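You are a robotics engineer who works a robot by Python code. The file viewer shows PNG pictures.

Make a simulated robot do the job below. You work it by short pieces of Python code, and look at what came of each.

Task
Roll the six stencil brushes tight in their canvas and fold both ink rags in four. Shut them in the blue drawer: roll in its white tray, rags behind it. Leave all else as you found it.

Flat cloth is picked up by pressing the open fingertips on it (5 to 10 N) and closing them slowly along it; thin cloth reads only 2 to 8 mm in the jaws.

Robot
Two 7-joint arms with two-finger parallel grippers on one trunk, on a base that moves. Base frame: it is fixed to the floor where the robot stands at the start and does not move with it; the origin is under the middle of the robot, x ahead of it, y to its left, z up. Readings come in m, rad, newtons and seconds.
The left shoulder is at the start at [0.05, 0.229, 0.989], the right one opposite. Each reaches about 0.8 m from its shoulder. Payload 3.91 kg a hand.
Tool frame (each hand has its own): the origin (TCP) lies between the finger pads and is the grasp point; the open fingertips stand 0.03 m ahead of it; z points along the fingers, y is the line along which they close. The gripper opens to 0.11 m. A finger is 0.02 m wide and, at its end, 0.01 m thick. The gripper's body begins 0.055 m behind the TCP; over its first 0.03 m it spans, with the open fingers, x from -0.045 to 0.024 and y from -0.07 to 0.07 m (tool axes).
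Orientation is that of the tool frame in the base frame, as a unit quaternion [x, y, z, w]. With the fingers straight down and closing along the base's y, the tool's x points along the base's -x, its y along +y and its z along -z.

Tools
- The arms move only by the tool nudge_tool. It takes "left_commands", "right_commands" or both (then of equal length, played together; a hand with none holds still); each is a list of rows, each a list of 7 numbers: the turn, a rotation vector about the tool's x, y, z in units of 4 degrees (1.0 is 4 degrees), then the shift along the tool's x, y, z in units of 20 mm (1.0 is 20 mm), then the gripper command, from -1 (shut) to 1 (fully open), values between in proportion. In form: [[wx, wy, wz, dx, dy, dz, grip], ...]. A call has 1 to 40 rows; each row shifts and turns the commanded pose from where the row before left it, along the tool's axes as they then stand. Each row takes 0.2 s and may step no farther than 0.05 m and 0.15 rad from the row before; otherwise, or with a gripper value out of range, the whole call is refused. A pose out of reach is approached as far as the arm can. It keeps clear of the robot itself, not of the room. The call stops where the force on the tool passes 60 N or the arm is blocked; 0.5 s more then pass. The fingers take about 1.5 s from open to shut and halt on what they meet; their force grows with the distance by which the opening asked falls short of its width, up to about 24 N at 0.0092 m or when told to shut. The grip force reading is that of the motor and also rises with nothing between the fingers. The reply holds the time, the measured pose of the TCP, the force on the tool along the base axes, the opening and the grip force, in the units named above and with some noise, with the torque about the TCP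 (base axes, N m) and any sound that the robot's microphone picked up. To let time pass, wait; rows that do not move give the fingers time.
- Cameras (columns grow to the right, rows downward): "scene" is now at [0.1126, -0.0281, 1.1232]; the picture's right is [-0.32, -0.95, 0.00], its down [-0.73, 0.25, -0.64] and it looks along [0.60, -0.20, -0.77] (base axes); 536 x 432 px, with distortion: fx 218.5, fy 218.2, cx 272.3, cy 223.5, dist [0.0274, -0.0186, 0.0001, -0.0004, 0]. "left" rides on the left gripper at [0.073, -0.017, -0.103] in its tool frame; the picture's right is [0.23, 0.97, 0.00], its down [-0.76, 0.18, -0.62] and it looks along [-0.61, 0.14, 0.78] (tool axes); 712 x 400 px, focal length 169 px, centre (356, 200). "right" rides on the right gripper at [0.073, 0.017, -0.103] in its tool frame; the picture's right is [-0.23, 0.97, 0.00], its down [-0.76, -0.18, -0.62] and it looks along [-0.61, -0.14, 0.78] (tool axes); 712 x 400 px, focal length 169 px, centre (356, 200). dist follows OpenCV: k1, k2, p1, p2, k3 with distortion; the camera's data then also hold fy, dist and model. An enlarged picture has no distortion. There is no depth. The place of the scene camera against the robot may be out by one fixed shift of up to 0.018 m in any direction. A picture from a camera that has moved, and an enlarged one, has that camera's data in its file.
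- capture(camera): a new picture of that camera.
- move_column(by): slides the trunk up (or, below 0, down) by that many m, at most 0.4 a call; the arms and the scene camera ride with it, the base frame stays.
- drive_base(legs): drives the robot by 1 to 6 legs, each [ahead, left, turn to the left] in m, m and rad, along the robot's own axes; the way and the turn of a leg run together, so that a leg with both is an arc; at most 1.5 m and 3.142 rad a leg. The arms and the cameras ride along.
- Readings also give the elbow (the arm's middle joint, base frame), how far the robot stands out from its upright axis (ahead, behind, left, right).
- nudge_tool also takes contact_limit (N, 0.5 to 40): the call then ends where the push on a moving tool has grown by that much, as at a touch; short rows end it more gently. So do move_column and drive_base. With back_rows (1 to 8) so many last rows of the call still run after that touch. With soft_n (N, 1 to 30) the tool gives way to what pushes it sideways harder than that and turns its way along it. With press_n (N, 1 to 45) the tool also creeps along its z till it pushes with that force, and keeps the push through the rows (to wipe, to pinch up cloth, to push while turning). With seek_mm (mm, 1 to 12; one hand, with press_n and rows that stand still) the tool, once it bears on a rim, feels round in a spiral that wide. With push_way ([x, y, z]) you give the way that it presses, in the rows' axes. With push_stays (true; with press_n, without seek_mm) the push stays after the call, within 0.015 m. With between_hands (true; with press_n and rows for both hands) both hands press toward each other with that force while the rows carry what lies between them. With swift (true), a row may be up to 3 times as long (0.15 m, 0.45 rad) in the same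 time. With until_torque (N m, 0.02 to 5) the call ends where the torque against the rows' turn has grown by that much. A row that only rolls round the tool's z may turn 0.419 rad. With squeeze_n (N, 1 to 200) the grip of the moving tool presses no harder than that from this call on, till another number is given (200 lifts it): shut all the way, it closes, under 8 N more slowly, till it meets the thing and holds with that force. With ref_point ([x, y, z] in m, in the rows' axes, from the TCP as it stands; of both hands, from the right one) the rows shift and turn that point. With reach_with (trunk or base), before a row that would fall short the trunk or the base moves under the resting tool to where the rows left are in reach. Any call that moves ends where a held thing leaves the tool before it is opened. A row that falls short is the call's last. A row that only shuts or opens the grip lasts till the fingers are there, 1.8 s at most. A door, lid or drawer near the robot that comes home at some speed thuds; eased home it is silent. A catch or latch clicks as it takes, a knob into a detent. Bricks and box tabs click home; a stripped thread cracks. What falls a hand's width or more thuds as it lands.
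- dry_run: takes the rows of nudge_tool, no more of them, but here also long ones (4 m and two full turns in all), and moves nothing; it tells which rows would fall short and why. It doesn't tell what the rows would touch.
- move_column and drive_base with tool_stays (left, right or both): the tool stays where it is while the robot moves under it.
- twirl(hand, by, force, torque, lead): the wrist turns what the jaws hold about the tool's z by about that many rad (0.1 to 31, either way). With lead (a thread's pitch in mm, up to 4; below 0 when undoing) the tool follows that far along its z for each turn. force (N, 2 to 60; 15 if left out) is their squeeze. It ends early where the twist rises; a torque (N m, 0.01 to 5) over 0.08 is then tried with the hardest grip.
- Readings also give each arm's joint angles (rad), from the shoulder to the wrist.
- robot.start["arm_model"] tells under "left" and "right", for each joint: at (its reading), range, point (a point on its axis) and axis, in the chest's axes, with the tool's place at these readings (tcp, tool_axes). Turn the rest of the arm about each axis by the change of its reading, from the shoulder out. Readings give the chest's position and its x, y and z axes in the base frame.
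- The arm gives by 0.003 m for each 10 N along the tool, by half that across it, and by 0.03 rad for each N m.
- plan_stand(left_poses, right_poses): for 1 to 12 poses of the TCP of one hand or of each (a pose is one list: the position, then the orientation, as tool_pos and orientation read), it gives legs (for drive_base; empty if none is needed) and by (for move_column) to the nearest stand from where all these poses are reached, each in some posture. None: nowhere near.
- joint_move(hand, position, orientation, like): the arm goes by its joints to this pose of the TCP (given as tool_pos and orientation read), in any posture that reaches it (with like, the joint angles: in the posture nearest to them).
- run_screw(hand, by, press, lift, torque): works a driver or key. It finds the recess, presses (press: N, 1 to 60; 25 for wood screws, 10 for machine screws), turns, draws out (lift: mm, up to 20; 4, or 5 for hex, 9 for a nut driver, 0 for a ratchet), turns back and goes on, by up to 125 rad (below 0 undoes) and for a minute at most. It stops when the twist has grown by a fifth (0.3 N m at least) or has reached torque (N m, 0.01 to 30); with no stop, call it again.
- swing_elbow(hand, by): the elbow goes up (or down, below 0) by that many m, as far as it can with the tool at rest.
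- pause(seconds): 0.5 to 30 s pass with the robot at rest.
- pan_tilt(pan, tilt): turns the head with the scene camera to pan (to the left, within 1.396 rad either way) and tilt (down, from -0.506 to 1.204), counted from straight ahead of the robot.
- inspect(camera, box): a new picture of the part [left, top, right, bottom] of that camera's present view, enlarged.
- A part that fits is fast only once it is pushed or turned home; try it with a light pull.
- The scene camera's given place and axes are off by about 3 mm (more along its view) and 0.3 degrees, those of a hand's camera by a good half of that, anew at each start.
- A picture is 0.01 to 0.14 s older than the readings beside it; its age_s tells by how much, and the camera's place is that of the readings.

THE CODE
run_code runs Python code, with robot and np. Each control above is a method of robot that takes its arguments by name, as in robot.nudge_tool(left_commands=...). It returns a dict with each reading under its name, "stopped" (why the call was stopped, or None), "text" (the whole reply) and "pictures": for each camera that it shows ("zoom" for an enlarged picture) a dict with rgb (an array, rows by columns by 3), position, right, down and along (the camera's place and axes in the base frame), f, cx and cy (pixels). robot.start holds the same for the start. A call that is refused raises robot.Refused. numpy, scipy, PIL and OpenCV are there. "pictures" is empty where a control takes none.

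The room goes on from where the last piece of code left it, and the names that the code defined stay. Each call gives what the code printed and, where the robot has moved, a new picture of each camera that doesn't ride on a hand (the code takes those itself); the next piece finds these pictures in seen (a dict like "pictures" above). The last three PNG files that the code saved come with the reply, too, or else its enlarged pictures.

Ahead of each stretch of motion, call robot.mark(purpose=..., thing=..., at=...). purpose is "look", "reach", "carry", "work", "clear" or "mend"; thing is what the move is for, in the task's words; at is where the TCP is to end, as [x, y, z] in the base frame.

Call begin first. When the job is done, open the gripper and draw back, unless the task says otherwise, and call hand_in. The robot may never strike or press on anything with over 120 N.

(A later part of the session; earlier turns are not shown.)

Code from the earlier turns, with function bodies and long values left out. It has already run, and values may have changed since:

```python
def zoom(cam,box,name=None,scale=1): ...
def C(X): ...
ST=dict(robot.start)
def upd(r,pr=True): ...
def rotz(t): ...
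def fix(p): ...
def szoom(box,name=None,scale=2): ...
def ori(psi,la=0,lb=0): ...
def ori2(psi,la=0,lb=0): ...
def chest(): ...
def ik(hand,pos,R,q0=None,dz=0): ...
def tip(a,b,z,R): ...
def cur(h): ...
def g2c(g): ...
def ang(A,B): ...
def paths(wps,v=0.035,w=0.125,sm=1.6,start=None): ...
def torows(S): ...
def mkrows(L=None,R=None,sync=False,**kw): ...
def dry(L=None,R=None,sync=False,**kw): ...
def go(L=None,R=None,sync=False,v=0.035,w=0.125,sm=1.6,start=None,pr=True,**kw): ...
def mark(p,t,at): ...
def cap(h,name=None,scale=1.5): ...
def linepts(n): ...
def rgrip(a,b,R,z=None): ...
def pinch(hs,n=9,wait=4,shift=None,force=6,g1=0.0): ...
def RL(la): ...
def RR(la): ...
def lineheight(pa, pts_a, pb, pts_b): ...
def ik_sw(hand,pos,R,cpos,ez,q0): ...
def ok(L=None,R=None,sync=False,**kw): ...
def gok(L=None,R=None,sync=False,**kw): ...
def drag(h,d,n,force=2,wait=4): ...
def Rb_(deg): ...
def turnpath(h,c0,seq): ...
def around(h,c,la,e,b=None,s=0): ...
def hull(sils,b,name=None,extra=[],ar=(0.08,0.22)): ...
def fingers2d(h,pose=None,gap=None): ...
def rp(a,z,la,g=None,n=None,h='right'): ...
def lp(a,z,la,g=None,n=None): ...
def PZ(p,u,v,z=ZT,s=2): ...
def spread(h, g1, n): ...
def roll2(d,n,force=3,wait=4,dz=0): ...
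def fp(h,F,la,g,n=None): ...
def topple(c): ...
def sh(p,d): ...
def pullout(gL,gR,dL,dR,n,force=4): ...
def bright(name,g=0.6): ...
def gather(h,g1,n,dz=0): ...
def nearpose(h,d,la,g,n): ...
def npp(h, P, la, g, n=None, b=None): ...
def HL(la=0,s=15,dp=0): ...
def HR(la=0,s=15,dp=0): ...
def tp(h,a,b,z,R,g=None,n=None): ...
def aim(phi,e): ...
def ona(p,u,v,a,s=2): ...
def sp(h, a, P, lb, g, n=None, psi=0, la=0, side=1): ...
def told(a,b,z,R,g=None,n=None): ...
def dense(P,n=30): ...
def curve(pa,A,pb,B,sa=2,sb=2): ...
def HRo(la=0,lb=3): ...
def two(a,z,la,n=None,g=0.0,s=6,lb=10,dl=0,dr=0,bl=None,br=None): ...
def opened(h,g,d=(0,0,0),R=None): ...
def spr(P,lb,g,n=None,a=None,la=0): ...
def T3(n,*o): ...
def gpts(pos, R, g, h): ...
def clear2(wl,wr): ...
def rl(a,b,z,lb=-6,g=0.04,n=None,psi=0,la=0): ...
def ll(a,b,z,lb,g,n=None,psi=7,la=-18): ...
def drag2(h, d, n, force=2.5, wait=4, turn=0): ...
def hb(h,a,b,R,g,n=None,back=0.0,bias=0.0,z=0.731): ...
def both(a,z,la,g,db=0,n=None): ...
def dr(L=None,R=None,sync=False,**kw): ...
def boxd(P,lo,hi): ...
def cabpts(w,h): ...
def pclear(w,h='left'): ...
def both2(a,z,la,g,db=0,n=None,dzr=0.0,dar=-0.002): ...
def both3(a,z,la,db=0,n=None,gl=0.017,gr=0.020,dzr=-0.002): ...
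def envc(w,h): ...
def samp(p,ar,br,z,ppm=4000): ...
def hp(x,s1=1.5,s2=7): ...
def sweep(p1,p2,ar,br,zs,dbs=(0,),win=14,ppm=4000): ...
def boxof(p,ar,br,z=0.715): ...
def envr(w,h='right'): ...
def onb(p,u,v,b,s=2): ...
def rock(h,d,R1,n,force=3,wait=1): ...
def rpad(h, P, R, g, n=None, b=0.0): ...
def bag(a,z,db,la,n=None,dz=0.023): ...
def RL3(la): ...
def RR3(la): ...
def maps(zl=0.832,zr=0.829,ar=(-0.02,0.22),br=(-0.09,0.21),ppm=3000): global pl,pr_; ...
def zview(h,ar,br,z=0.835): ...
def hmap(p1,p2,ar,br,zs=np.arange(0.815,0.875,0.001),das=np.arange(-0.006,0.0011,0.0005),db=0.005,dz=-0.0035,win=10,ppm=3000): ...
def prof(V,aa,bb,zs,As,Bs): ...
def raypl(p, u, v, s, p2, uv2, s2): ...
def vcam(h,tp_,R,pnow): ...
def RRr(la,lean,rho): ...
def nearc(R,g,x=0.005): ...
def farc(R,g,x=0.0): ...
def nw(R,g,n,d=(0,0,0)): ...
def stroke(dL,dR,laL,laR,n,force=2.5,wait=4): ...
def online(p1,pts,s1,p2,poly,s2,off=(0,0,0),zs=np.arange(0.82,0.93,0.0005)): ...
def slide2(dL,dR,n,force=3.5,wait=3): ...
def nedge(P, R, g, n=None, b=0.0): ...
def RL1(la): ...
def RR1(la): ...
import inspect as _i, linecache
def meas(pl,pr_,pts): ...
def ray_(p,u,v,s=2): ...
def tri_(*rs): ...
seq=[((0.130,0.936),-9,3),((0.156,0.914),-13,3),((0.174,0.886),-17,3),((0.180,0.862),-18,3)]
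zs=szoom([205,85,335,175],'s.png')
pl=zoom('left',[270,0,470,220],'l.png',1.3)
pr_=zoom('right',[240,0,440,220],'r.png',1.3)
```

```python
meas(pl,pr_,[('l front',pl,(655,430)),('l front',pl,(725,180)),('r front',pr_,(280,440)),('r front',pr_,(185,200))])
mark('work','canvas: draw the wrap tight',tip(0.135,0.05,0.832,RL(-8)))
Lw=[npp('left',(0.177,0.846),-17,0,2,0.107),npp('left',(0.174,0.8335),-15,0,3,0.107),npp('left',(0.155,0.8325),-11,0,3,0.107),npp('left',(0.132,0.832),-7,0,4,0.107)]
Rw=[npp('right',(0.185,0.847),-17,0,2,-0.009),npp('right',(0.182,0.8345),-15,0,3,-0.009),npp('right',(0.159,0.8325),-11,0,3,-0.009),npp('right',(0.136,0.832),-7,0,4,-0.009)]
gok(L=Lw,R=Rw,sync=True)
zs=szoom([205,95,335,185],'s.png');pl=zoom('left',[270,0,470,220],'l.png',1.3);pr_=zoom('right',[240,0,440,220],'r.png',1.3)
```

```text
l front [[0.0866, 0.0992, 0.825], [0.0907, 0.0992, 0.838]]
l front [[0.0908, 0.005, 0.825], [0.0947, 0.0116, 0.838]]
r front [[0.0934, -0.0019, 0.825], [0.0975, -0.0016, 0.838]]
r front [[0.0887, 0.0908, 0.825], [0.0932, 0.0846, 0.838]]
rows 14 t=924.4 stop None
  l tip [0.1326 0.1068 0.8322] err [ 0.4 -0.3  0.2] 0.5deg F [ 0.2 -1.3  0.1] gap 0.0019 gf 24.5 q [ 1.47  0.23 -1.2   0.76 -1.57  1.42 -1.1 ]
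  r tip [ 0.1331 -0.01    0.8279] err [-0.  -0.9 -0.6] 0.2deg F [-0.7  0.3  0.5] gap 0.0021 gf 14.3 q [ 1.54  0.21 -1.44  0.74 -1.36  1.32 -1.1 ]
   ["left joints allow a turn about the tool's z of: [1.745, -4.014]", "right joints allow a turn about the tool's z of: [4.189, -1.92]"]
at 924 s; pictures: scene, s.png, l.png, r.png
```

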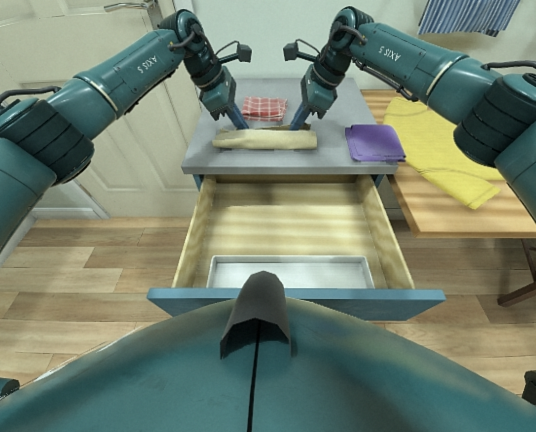

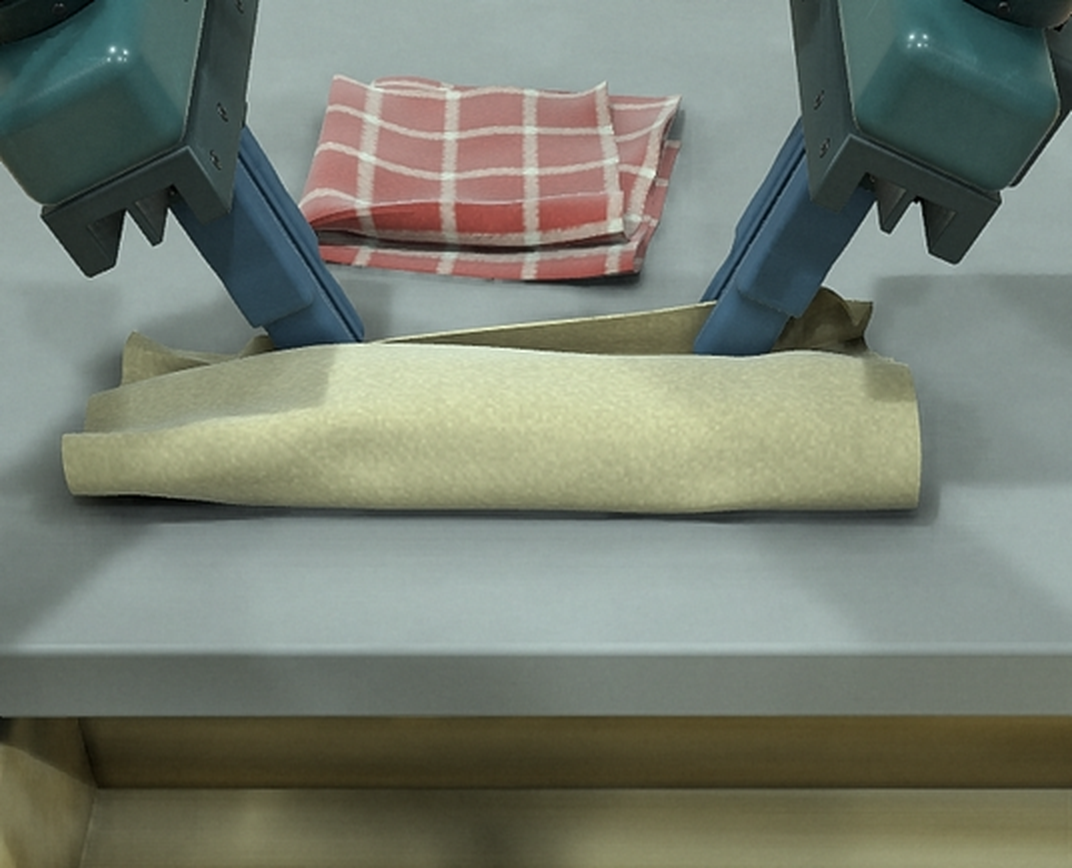

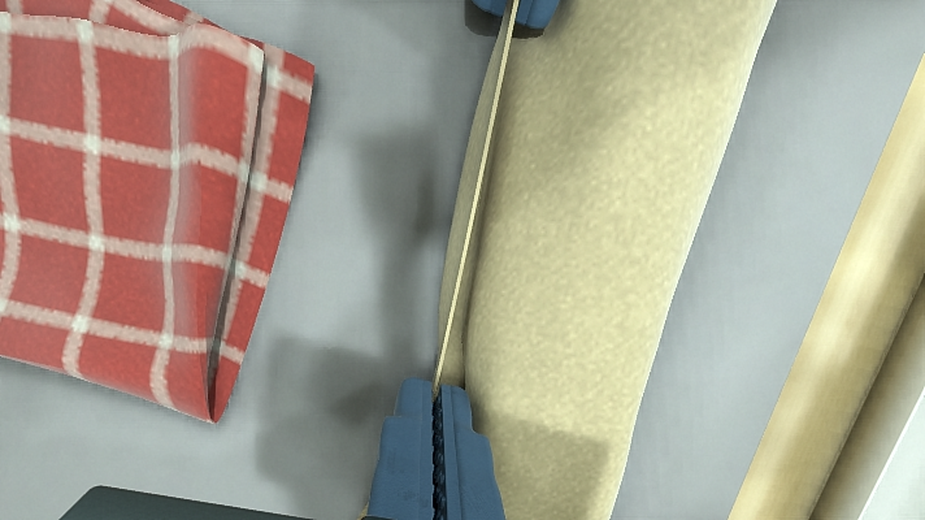

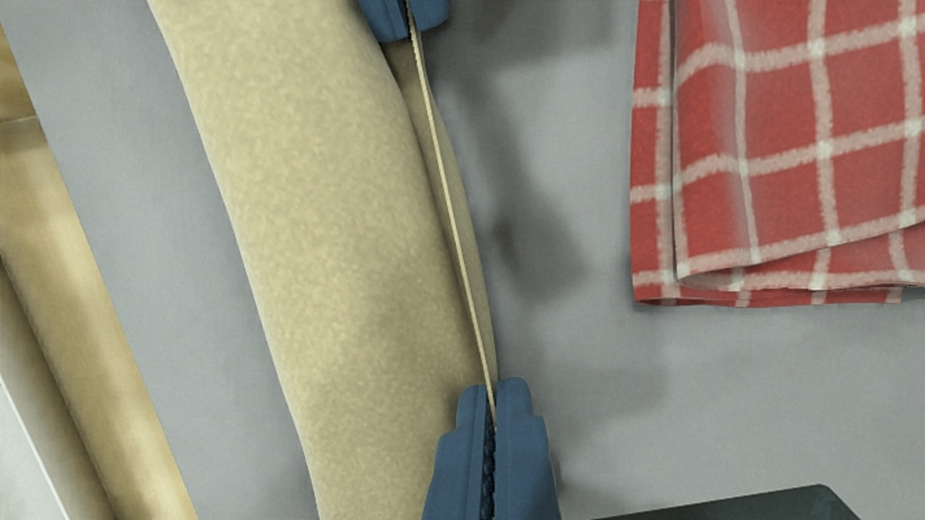

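```python
meas(pl,pr_,[('l front',pl,(635,420)),('l front',pl,(690,250)),('l front',pl,(760,40)),('l rear',pl,(465,350)),('l rear',pl,(478,260)),('r front',pr_,(305,445)),('r front',pr_,(245,260)),('r front',pr_,(175,80)),('r rear',pr_,(450,260)),('r rear',pr_,(408,120))])
for uv in [(350,343),(550,350),(800,352)]:
    print([PZ(zs,*uv,z).round(3).tolist() for z in (0.845,0.85,0.855,0.86)])
print([PZ(zs,*uv,0.826).round(3).tolist() for uv in [(72,495),(330,506),(550,510),(750,510),(918,506)]])
out=hmap(pl,pr_,(0.055,0.13),(0.015,0.085))
print(out[0],out[1]);prof(out[2],out[3],out[4],out[5],np.arange(0.06,0.126,0.005),[0.025,0.04,0.055,0.075])
```

```text
l front [[0.0526, 0.0952, 0.825], [0.0589, 0.0953, 0.838]]
l front [[0.053, 0.0335, 0.825], [0.0592, 0.0387, 0.838]]
l front [[0.0527, -0.0293, 0.825], [0.059, -0.0189, 0.838]]
l rear [[0.1234, 0.0834, 0.825], [0.124, 0.0845, 0.838]]
l rear [[0.126, 0.0519, 0.825], [0.1263, 0.0556, 0.838]]
r front [[0.0557, -0.0073, 0.825], [0.062, -0.0066, 0.838]]
r front [[0.0559, 0.0597, 0.825], [0.0622, 0.0547, 0.838]]
r front [[0.0524, 0.1143, 0.825], [0.059, 0.1048, 0.838]]
r rear [[0.1261, 0.0452, 0.825], [0.1265, 0.0415, 0.838]]
r rear [[0.1225, 0.0892, 0.825], [0.1232, 0.0818, 0.838]]
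[[0.112, 0.099, 0.845], [0.104, 0.098, 0.85], [0.095, 0.097, 0.855], [0.086, 0.096, 0.86]]
[[0.109, 0.039, 0.845], [0.1, 0.039, 0.85], [0.091, 0.039, 0.855], [0.083, 0.039, 0.86]]
[[0.108, -0.036, 0.845], [0.099, -0.035, 0.85], [0.091, -0.033, 0.855], [0.082, -0.032, 0.86]]
[[0.063, 0.179, 0.826], [0.058, 0.103, 0.826], [0.056, 0.039, 0.826], [0.056, -0.019, 0.826], [0.058, -0.068, 0.826]]
0.89610326 5.204170427930421e-18
a\b       0.025     0.040     0.055     0.075
0.060  0.840(9)  0.842(9)  0.844(9)  0.850(9) 
0.065  0.846(9)  0.845(9)  0.846(9)  0.856(9) 
0.070  0.851(8)  0.852(9)  0.852(9)  0.863(9) 
0.075  0.857(8)  0.858(8)  0.858(9)  0.870(9) 
0.080  0.858(8)  0.859(8)  0.859(9)  0.875(9) 
0.085  0.859(8)  0.859(9)  0.859(9)  0.859(9) 
0.090  0.859(9)  0.859(9)  0.859(9)  0.859(8) 
0.095  0.859(8)  0.859(8)  0.859(7)  0.858(8) 
0.100  0.858(5)  0.858(5)  0.857(5)  0.857(6) 
0.105  0.856(5)  0.855(4)  0.855(4)  0.856(5) 
0.110  0.850(4)  0.854(4)  0.854(4)  0.854(5) 
0.115  0.839(5)  0.817(6)  0.851(6)  0.819(7) 
0.120  0.819(6)  0.816(7)  0.815(7)  0.815(8) 
0.125  0.815(7)  0.815(8)  0.815(7)  0.815(7)
at 924 s; pictures: none, as the robot has not moved
```

```python
mark('work','canvas: draw the wrap tight and lay the hem flat',tip(0.165,0.05,0.832,RL(-13)))
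gok(L=[npp('left',(0.150,0.8315),-10,0,4,0.107)],R=[npp('right',(0.149,0.8315),-10,0,4,-0.009)],sync=True)
z0=szoom([205,95,335,185],'z.png')
gok(L=[npp('left',(0.151,0.8315),-10,0.009,3,0.107),npp('left',(0.168,0.8325),-14,0.009,4,0.107),npp('left',(0.168,0.850),-14,0.012,2,0.112)],R=[npp('right',(0.150,0.8315),-10,0.009,3,-0.009),npp('right',(0.172,0.8325),-14,0.009,4,-0.009),npp('right',(0.172,0.850),-14,0.012,2,-0.011)],sync=True)
zs=szoom([205,95,335,185],'s.png');pl=zoom('left',[270,0,470,220],'l.png',1.3);pr_=zoom('right',[240,0,440,220],'r.png',1.3)
```

```text
rows 6 t=926.1 stop None
  l tip [0.1491 0.1074 0.8315] err [-0.8  0.4  0. ] 0.2deg F [ 0.2 -1.4  0.1] gap 0.0019 gf 23.5 q [ 1.48  0.19 -1.2   0.68 -1.58  1.38 -1.18]
  r tip [ 0.1463 -0.0083  0.8279] err [ 0.3  0.7 -0.1] 0.1deg F [-1.5 -0.1  0.6] gap 0.0021 gf 15.2 q [ 1.54  0.19 -1.44  0.7  -1.37  1.28 -1.14]
   ["left joints allow a turn about the tool's z of: [1.745, -4.189]", "right joints allow a turn about the tool's z of: [4.189, -1.745]"]
rows 11 t=928.7 stop None
  l tip [0.174  0.1114 0.8513] err [ 0.3 -0.5 -0.1] 0.4deg F [ 0.5 -0.7  0.4] gap 0.0118 gf 0.1 q [ 1.53  0.12 -1.19  0.51 -1.58  1.35 -1.3 ]
  r tip [ 0.174  -0.0111  0.8479] err [-0.8 -0.2 -0. ] 0.3deg F [-1.  -0.3  0.5] gap 0.0118 gf 0.1 q [ 1.58  0.1  -1.42  0.5  -1.38  1.28 -1.26]
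   ["left joints allow a turn about the tool's z of: [1.571, -4.189]", "right joints allow a turn about the tool's z of: [4.189, -1.745]"]
at 929 s; pictures: scene, s.png, l.png, r.png
```

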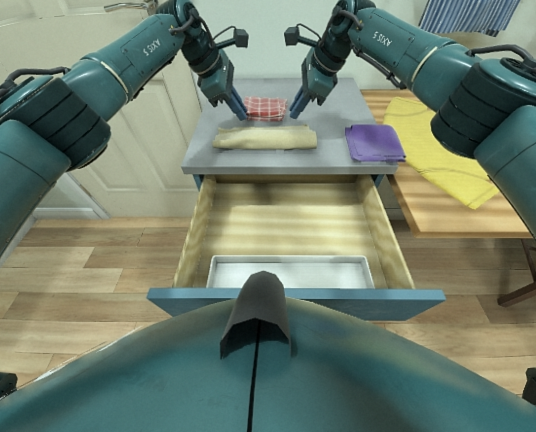

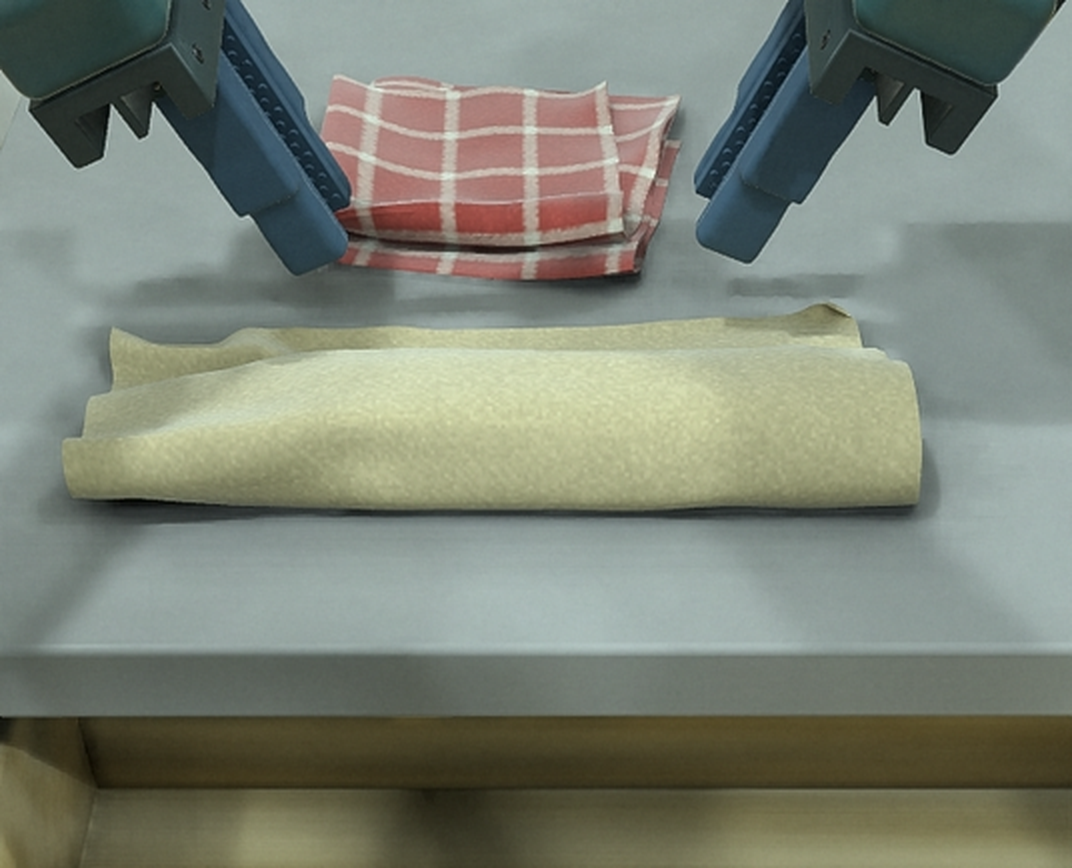

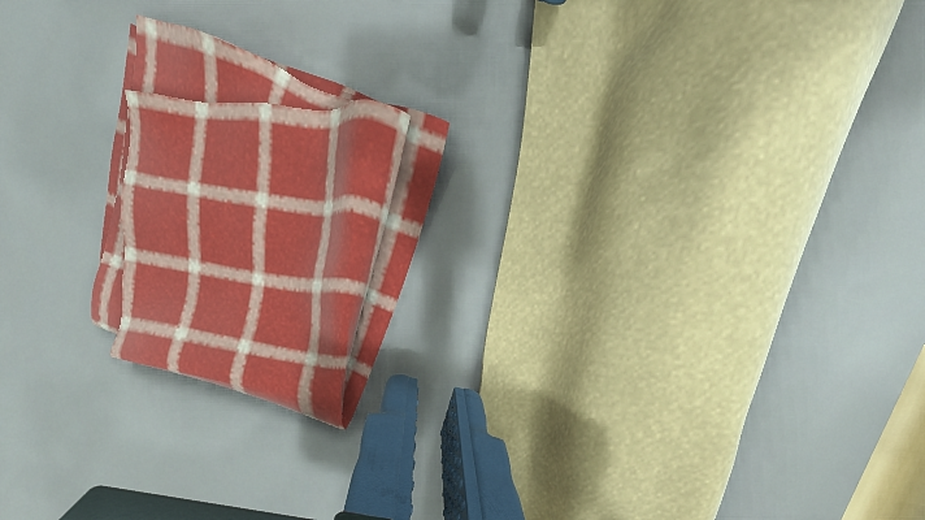

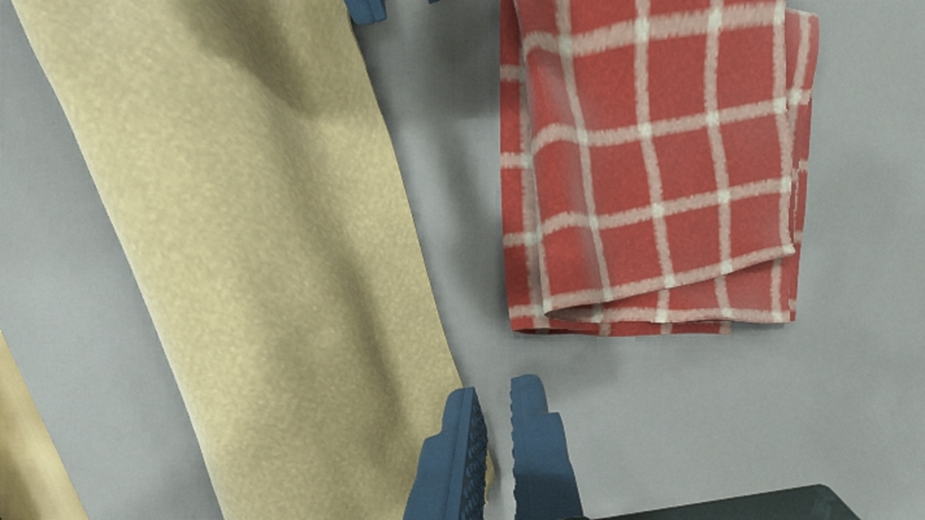

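```python
meas(pl,pr_,[('l front',pl,(745,410)),('l front',pl,(822,180)),('l rear',pl,(570,300)),('l rear',pl,(600,130)),('l hem',pl,(485,350)),('l hem',pl,(525,110)),('r front',pr_,(200,450)),('r front',pr_,(115,230)),('r rear',pr_,(385,360)),('r hem',pr_,(452,360)),('r hem',pr_,(385,130))])
out=hmap(pl,pr_,(0.055,0.165),(0.005,0.085))
print(out[0],out[1]);prof(out[2],out[3],out[4],out[5],np.arange(0.06,0.161,0.005),[0.015,0.03,0.05,0.075])
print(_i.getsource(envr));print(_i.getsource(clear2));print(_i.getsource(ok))
ks=sorted([k for k in linecache.cache if k.startswith('code')],key=lambda s:int(s[4:]) if s[4:].isdigit() else 0)
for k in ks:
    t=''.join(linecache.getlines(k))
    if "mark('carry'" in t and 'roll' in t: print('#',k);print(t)
```

```text
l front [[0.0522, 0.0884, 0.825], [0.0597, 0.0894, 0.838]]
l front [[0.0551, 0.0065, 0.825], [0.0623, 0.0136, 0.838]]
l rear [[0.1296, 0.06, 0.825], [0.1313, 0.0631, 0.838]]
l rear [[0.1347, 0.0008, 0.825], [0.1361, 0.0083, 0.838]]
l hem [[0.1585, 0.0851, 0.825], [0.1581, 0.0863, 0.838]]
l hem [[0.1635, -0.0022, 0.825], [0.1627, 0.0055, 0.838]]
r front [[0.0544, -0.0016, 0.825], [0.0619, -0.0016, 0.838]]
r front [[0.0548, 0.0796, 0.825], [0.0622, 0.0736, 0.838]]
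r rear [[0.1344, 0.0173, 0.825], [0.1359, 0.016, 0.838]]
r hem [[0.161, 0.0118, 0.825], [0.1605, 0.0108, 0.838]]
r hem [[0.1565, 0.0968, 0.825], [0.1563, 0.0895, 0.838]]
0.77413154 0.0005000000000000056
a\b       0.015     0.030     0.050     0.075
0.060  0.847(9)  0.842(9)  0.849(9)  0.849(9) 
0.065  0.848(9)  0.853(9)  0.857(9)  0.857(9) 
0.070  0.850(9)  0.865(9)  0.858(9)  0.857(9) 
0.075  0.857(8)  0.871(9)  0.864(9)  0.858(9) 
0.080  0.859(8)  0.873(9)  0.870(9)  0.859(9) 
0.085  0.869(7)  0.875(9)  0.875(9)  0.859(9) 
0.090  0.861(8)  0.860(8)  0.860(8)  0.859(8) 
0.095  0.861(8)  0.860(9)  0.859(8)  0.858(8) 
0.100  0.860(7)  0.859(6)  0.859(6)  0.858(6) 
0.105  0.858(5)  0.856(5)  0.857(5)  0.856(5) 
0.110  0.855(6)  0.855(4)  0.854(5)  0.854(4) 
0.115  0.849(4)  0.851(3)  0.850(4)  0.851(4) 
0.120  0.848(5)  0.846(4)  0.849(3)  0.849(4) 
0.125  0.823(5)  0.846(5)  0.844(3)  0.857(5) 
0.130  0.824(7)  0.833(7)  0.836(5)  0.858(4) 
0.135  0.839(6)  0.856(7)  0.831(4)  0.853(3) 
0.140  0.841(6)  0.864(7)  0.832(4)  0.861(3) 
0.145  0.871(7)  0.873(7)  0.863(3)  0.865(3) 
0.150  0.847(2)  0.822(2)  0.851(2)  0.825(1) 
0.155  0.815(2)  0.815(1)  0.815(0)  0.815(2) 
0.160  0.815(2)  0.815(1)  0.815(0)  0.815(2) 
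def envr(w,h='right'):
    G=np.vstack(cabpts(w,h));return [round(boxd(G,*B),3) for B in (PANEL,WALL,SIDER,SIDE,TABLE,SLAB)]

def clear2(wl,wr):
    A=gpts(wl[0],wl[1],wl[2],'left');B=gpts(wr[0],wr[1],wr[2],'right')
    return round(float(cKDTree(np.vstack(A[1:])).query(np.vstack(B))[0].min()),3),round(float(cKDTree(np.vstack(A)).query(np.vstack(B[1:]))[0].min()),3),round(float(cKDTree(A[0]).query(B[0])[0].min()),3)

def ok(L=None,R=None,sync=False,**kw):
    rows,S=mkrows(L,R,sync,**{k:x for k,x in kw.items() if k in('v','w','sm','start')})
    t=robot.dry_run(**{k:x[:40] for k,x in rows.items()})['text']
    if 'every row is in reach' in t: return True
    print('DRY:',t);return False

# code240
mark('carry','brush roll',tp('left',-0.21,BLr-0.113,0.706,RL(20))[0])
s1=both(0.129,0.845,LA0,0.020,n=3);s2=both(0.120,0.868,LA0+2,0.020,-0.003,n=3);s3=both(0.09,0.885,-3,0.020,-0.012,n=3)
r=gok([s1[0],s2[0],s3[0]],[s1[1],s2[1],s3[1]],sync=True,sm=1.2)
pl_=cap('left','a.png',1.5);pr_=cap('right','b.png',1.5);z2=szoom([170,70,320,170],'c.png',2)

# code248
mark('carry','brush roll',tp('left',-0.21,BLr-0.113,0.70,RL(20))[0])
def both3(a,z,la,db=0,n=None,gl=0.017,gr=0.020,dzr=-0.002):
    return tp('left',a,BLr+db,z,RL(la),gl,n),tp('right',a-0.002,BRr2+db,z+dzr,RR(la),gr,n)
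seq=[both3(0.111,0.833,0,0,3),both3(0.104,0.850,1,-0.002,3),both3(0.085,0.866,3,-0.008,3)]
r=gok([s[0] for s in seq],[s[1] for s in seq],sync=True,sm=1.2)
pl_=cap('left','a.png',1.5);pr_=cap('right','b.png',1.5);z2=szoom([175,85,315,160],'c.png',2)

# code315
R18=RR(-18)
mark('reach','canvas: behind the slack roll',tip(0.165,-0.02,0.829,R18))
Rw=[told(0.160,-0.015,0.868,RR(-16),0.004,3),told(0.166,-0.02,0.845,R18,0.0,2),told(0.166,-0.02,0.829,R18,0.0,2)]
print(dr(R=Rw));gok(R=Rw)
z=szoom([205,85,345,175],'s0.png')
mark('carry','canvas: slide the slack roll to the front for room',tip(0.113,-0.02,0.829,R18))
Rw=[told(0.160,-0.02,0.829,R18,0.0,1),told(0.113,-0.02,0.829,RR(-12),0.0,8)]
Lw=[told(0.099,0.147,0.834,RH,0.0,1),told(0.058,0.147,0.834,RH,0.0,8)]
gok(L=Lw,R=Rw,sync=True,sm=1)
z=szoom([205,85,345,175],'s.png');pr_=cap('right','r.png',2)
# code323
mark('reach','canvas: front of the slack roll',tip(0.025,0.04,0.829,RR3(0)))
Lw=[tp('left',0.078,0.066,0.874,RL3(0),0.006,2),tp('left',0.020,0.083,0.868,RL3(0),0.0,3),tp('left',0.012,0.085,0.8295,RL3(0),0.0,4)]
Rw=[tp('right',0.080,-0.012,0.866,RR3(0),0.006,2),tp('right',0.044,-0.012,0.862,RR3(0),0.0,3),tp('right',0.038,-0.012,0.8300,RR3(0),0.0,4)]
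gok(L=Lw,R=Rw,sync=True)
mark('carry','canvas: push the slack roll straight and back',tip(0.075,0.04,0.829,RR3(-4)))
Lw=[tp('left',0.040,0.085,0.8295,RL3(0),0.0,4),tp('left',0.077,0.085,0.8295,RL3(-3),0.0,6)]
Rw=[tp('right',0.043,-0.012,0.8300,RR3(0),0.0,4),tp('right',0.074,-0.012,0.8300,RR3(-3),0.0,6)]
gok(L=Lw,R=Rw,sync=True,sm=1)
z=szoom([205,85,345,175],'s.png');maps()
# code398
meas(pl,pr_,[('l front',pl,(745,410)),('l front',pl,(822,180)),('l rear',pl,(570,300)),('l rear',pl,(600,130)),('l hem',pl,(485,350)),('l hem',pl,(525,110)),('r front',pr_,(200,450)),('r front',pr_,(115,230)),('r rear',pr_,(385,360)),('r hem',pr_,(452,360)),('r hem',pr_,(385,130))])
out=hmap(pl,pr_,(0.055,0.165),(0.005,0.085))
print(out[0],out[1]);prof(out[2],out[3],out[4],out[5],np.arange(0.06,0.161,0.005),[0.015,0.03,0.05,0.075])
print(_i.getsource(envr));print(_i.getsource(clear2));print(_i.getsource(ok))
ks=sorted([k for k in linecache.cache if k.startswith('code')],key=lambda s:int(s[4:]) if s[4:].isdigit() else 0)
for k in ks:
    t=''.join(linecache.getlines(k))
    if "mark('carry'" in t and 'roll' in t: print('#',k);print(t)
at 929 s; pictures: none, as the robot has not moved
```

```python
def R0(la): return ori2(90,la,0)
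BG=0.031
Rw=[told(0.160,-0.006,0.872,ori2(90,-11,-20),0.028,2),told(0.120,0.014,0.880,ori2(90,-5,-9),0.060,4),rpad('right',(0.127,0.866),R0(0),0.076,4,BG),rpad('right',(0.1255,0.848),R0(0),0.076,2,BG)]
Lw=[told(0.165,0.140,0.875,RL(-14),0.015,2),told(0.140,0.205,0.895,RL(-12),0.025,4),told(0.112,0.250,0.895,RL(-10),0.035,4),told(0.105,0.258,0.89,RL(-10),0.04,2)]
print([clear2(l,r) for l,r in zip(Lw,Rw)])
mark('reach','brush roll',tip(0.087,BG,0.822,R0(0)))
gok(L=Lw,R=Rw,sync=True)
zs=szoom([205,95,335,185],'s.png');pl=zoom('left',[270,0,470,200],'l.png',1.3);pr_=zoom('right',[240,40,440,240],'r.png',1.3)
```

```text
[(0.057, 0.057, 0.128), (0.078, 0.078, 0.173), (0.083, 0.083, 0.2), (0.091, 0.091, 0.208)]
rows 14 t=931.8 stop None
  l tip [0.1048 0.2577 0.89  ] err [-0.2 -0.3  0. ] 0.3deg F [ 0.2 -0.9 -0.1] gap 0.0397 gf 0.1 q [ 1.5   0.62 -1.14  1.03 -1.48  1.55 -1.2 ]
  r tip [0.0876 0.0309 0.8473] err [ 0.   0.1 -0.7] 0.3deg F [-1.  -0.3  0.8] gap 0.0754 gf 0.1 q [ 1.68 -0.13 -1.61  0.51 -1.48  1.64 -0.94]
   ["left joints allow a turn about the tool's z of: [1.745, -4.189]", "right joints allow a turn about the tool's z of: [3.84, -1.92]"]
at 932 s; pictures: scene, s.png, l.png, r.png
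```

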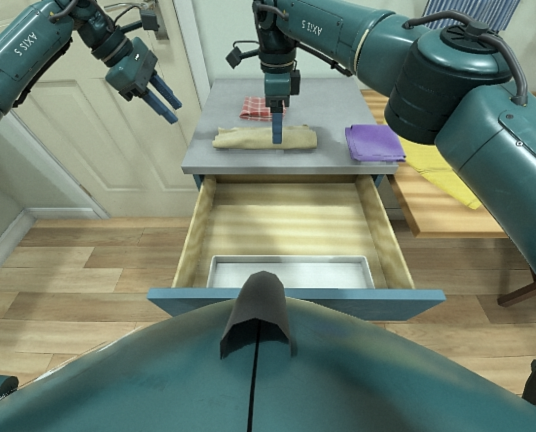

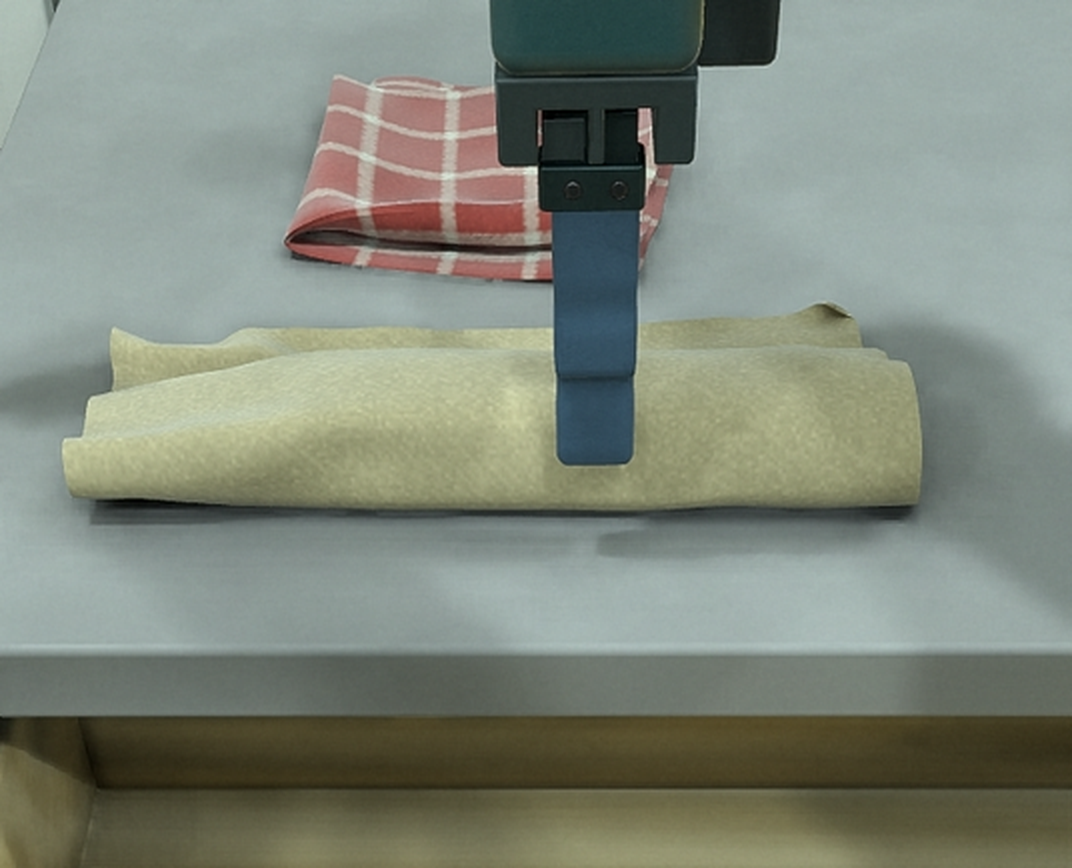

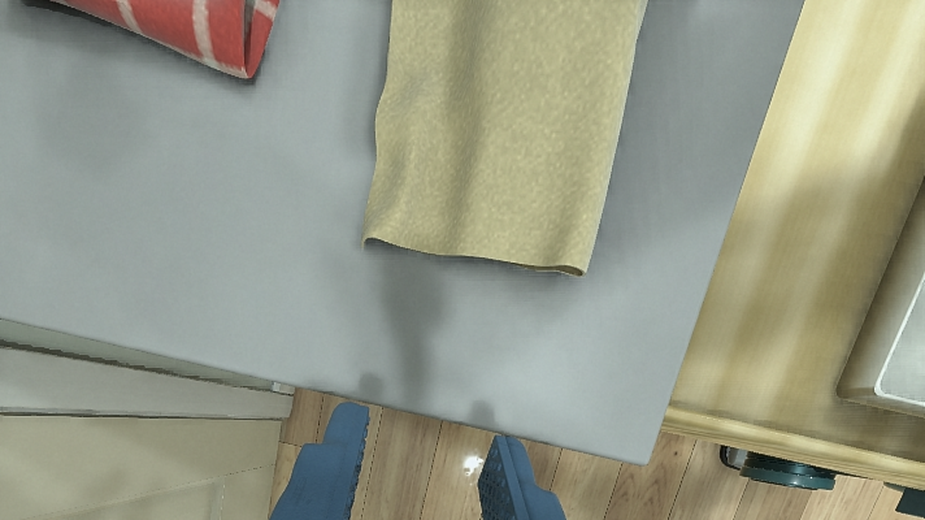

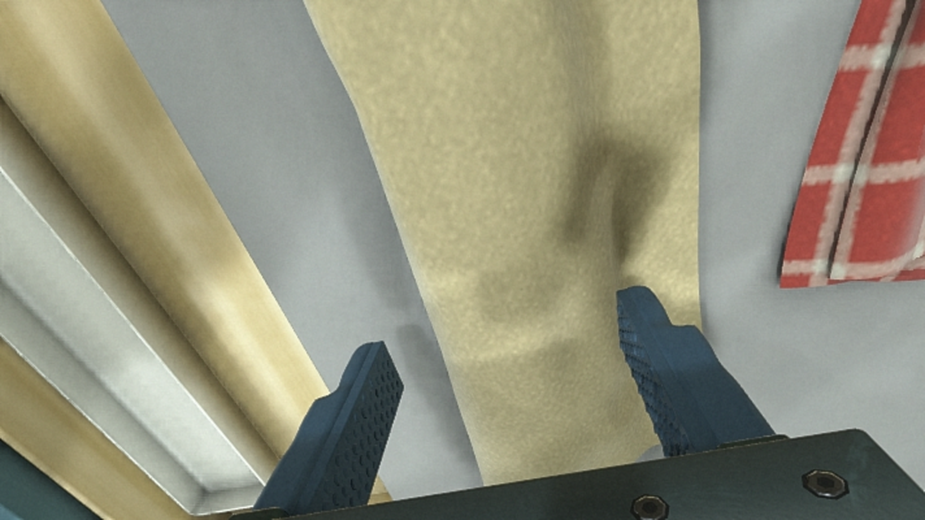

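```python
meas(pl,pr_,[('r front',pr_,(440,350)),('r front',pr_,(375,160)),('r rear',pr_,(615,250)),('r hem',pr_,(700,250))])
gok(R=[rpad('right',(0.1245,0.834),R0(0),0.072,3,BG),rpad('right',(0.1235,0.8212),R0(0),0.069,4,BG)],sm=1.0,contact_limit=3)
zs=szoom([205,95,335,185],'s.png');pl=zoom('left',[270,0,470,200],'l.png',1.3);pr_=zoom('right',[240,40,440,240],'r.png',1.3)
```

```text
r front [[0.0585, 0.0227, 0.825], [0.0623, 0.0296, 0.838]]
r front [[0.0602, 0.0912, 0.825], [0.0639, 0.0923, 0.838]]
r rear [[0.1304, 0.0467, 0.825], [0.1282, 0.0515, 0.838]]
r hem [[0.1592, 0.04, 0.825], [0.1546, 0.0454, 0.838]]
rows 8 t=933.9 stop None
  r tip [0.0894 0.031  0.8216] err [ 0.3 -0.3  0.4] 0.5deg F [-0.9 -0.3  1.5] gap 0.0695 gf 0.1 q [ 1.63 -0.11 -1.61  0.53 -1.49  1.59 -0.93]
   ["right joints allow a turn about the tool's z of: [3.84, -1.92]"]
at 934 s; pictures: scene, s.png, l.png, r.png
```

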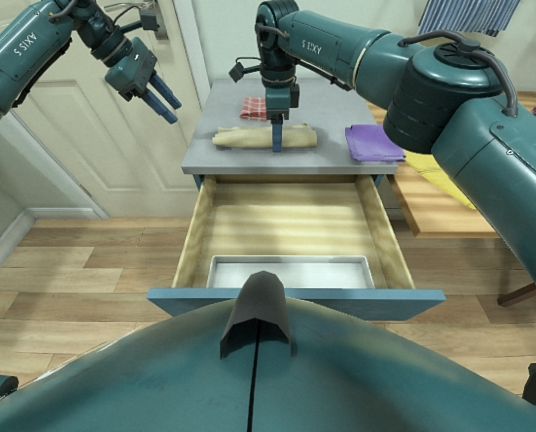

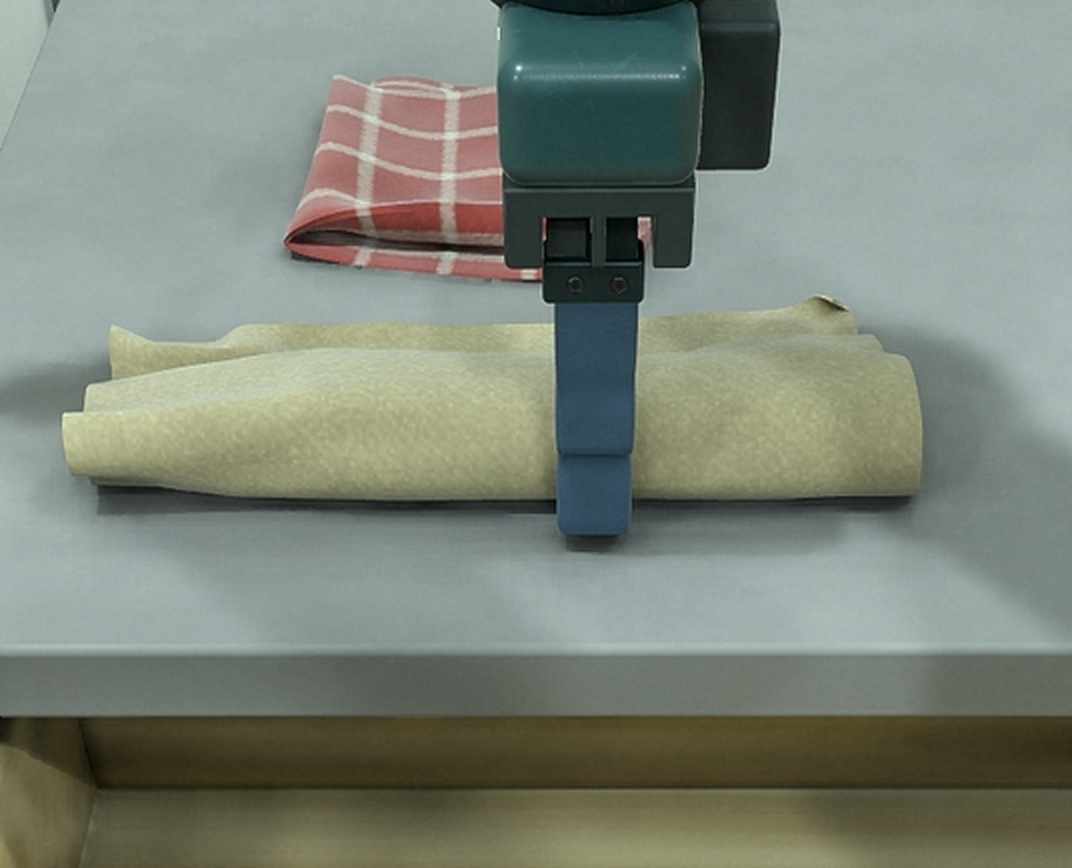

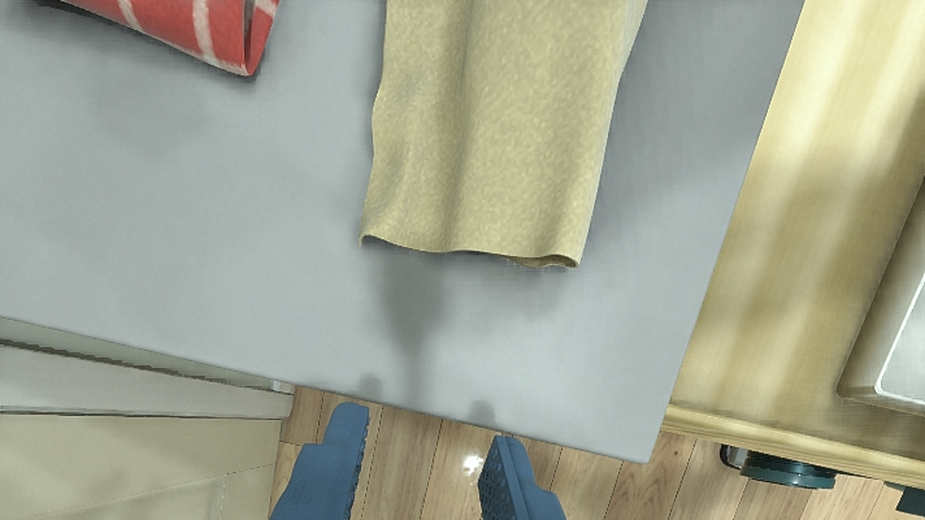

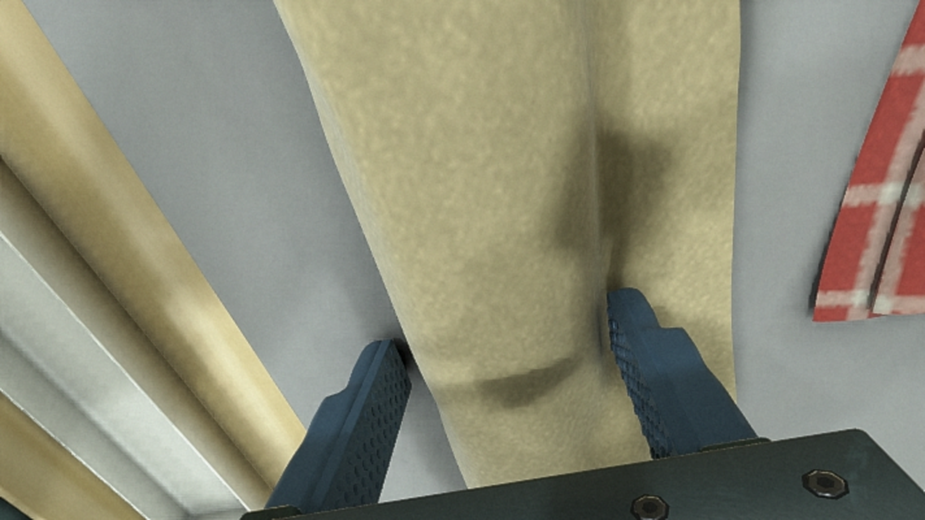

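```python
mark('reach','brush roll: close on it',tip(0.106,BG,0.832,R0(0)))
gok(R=[rpad('right',(0.1230,0.8220),R0(0),0.059,3,BG),rpad('right',(0.1225,0.8275),R0(0),0.046,5,BG)],sm=1.0,squeeze_n=8)
zs=szoom([205,95,335,185],'s.png');pl=zoom('left',[270,0,470,200],'l.png',1.3);pr_=zoom('right',[240,40,440,240],'r.png',1.3)
```

```text
rows 9 t=936.6 stop None
  r tip [0.0991 0.031  0.8276] err [-0.2  0.1  0.1] 0.3deg F [-1.1 -0.8  0.7] gap 0.0443 gf 2.0 q [ 1.64 -0.28 -1.62  0.18 -1.49  1.63 -1.11]
   ["right joints allow a turn about the tool's z of: [4.189, -1.92]"]
at 937 s; pictures: scene, s.png, l.png, r.png
```

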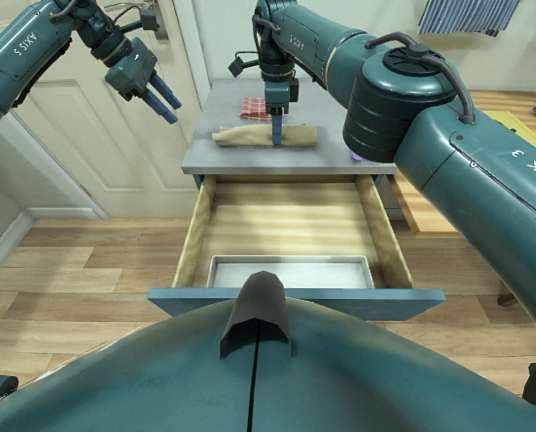

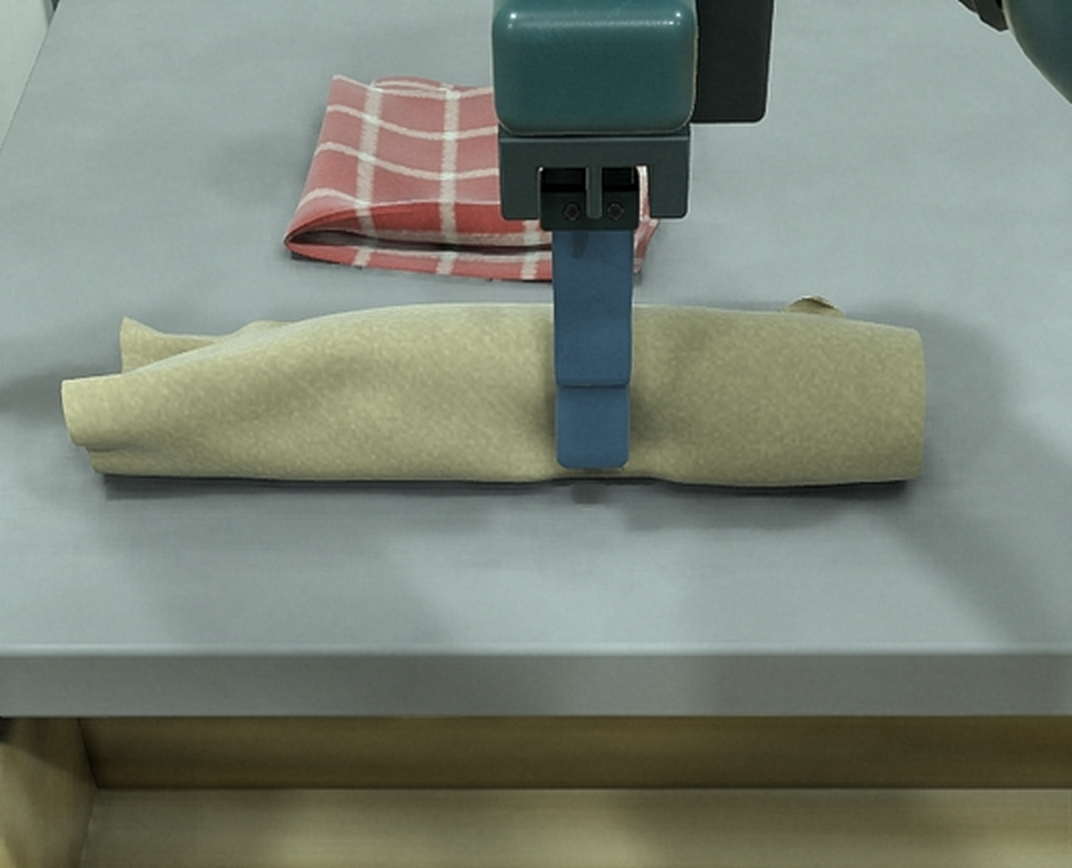

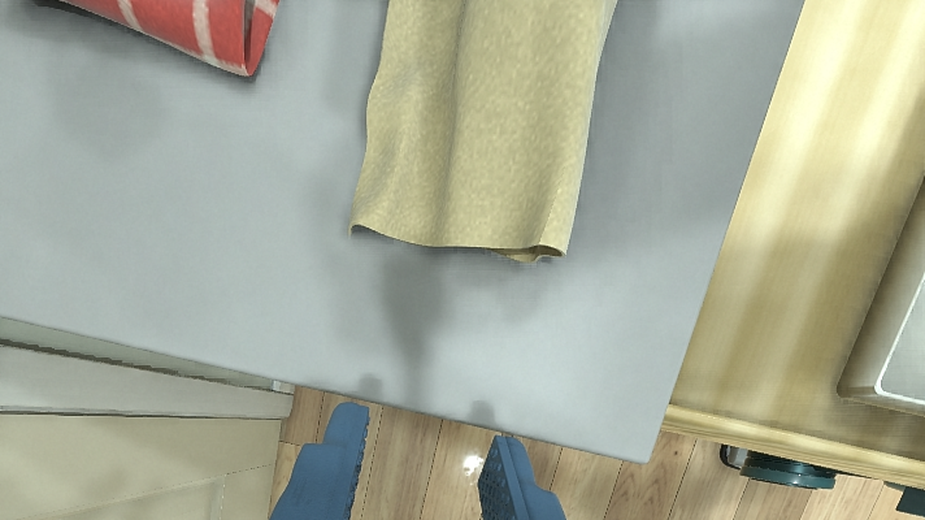

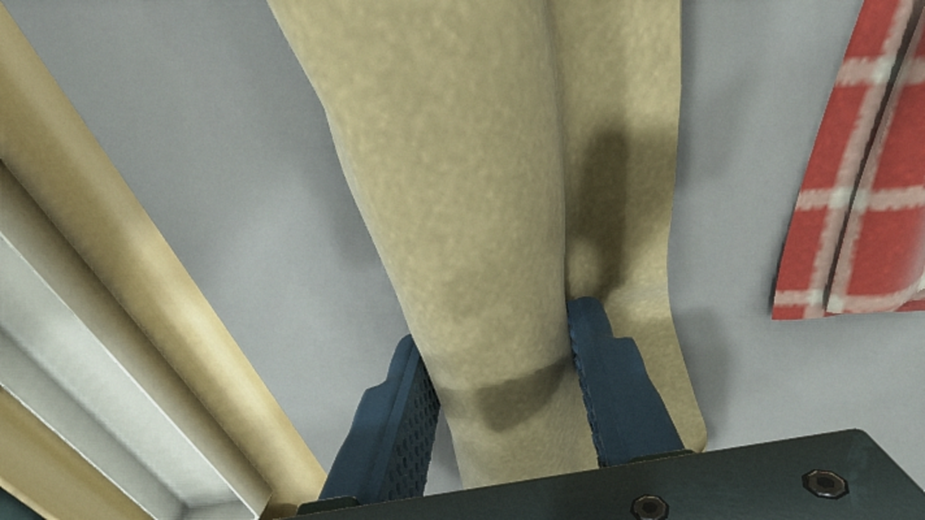

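```python
gok(R=[told(0.0985,BG,0.8310,R0(0),0.034,5),told(0.0985,BG,0.8310,R0(0),0.034,1)],sm=1.0,squeeze_n=8)
zs=szoom([205,95,335,185],'s.png');pl=zoom('left',[270,0,470,200],'l.png',1.3);pr_=zoom('right',[240,40,440,240],'r.png',1.3)
```

```text
rows 7 t=938.5 stop stopped in row 7 (right hand): the held thing left the tool; the commanded pose is now the measured one
  r tip [0.0987 0.0309 0.8308] err [ 0.1  0.1 -0.2] 0.4deg F [-1.1 -0.4  0.6] gap 0.0338 gf 1.0 q [ 1.64 -0.22 -1.6   0.29 -1.51  1.62 -1.04]
   ["right joints allow a turn about the tool's z of: [4.189, -1.92]", 'stopped in row 7 (right hand): the held thing left the tool; the commanded pose is now the measured one']
at 939 s; pictures: scene, s.png, l.png, r.png
```

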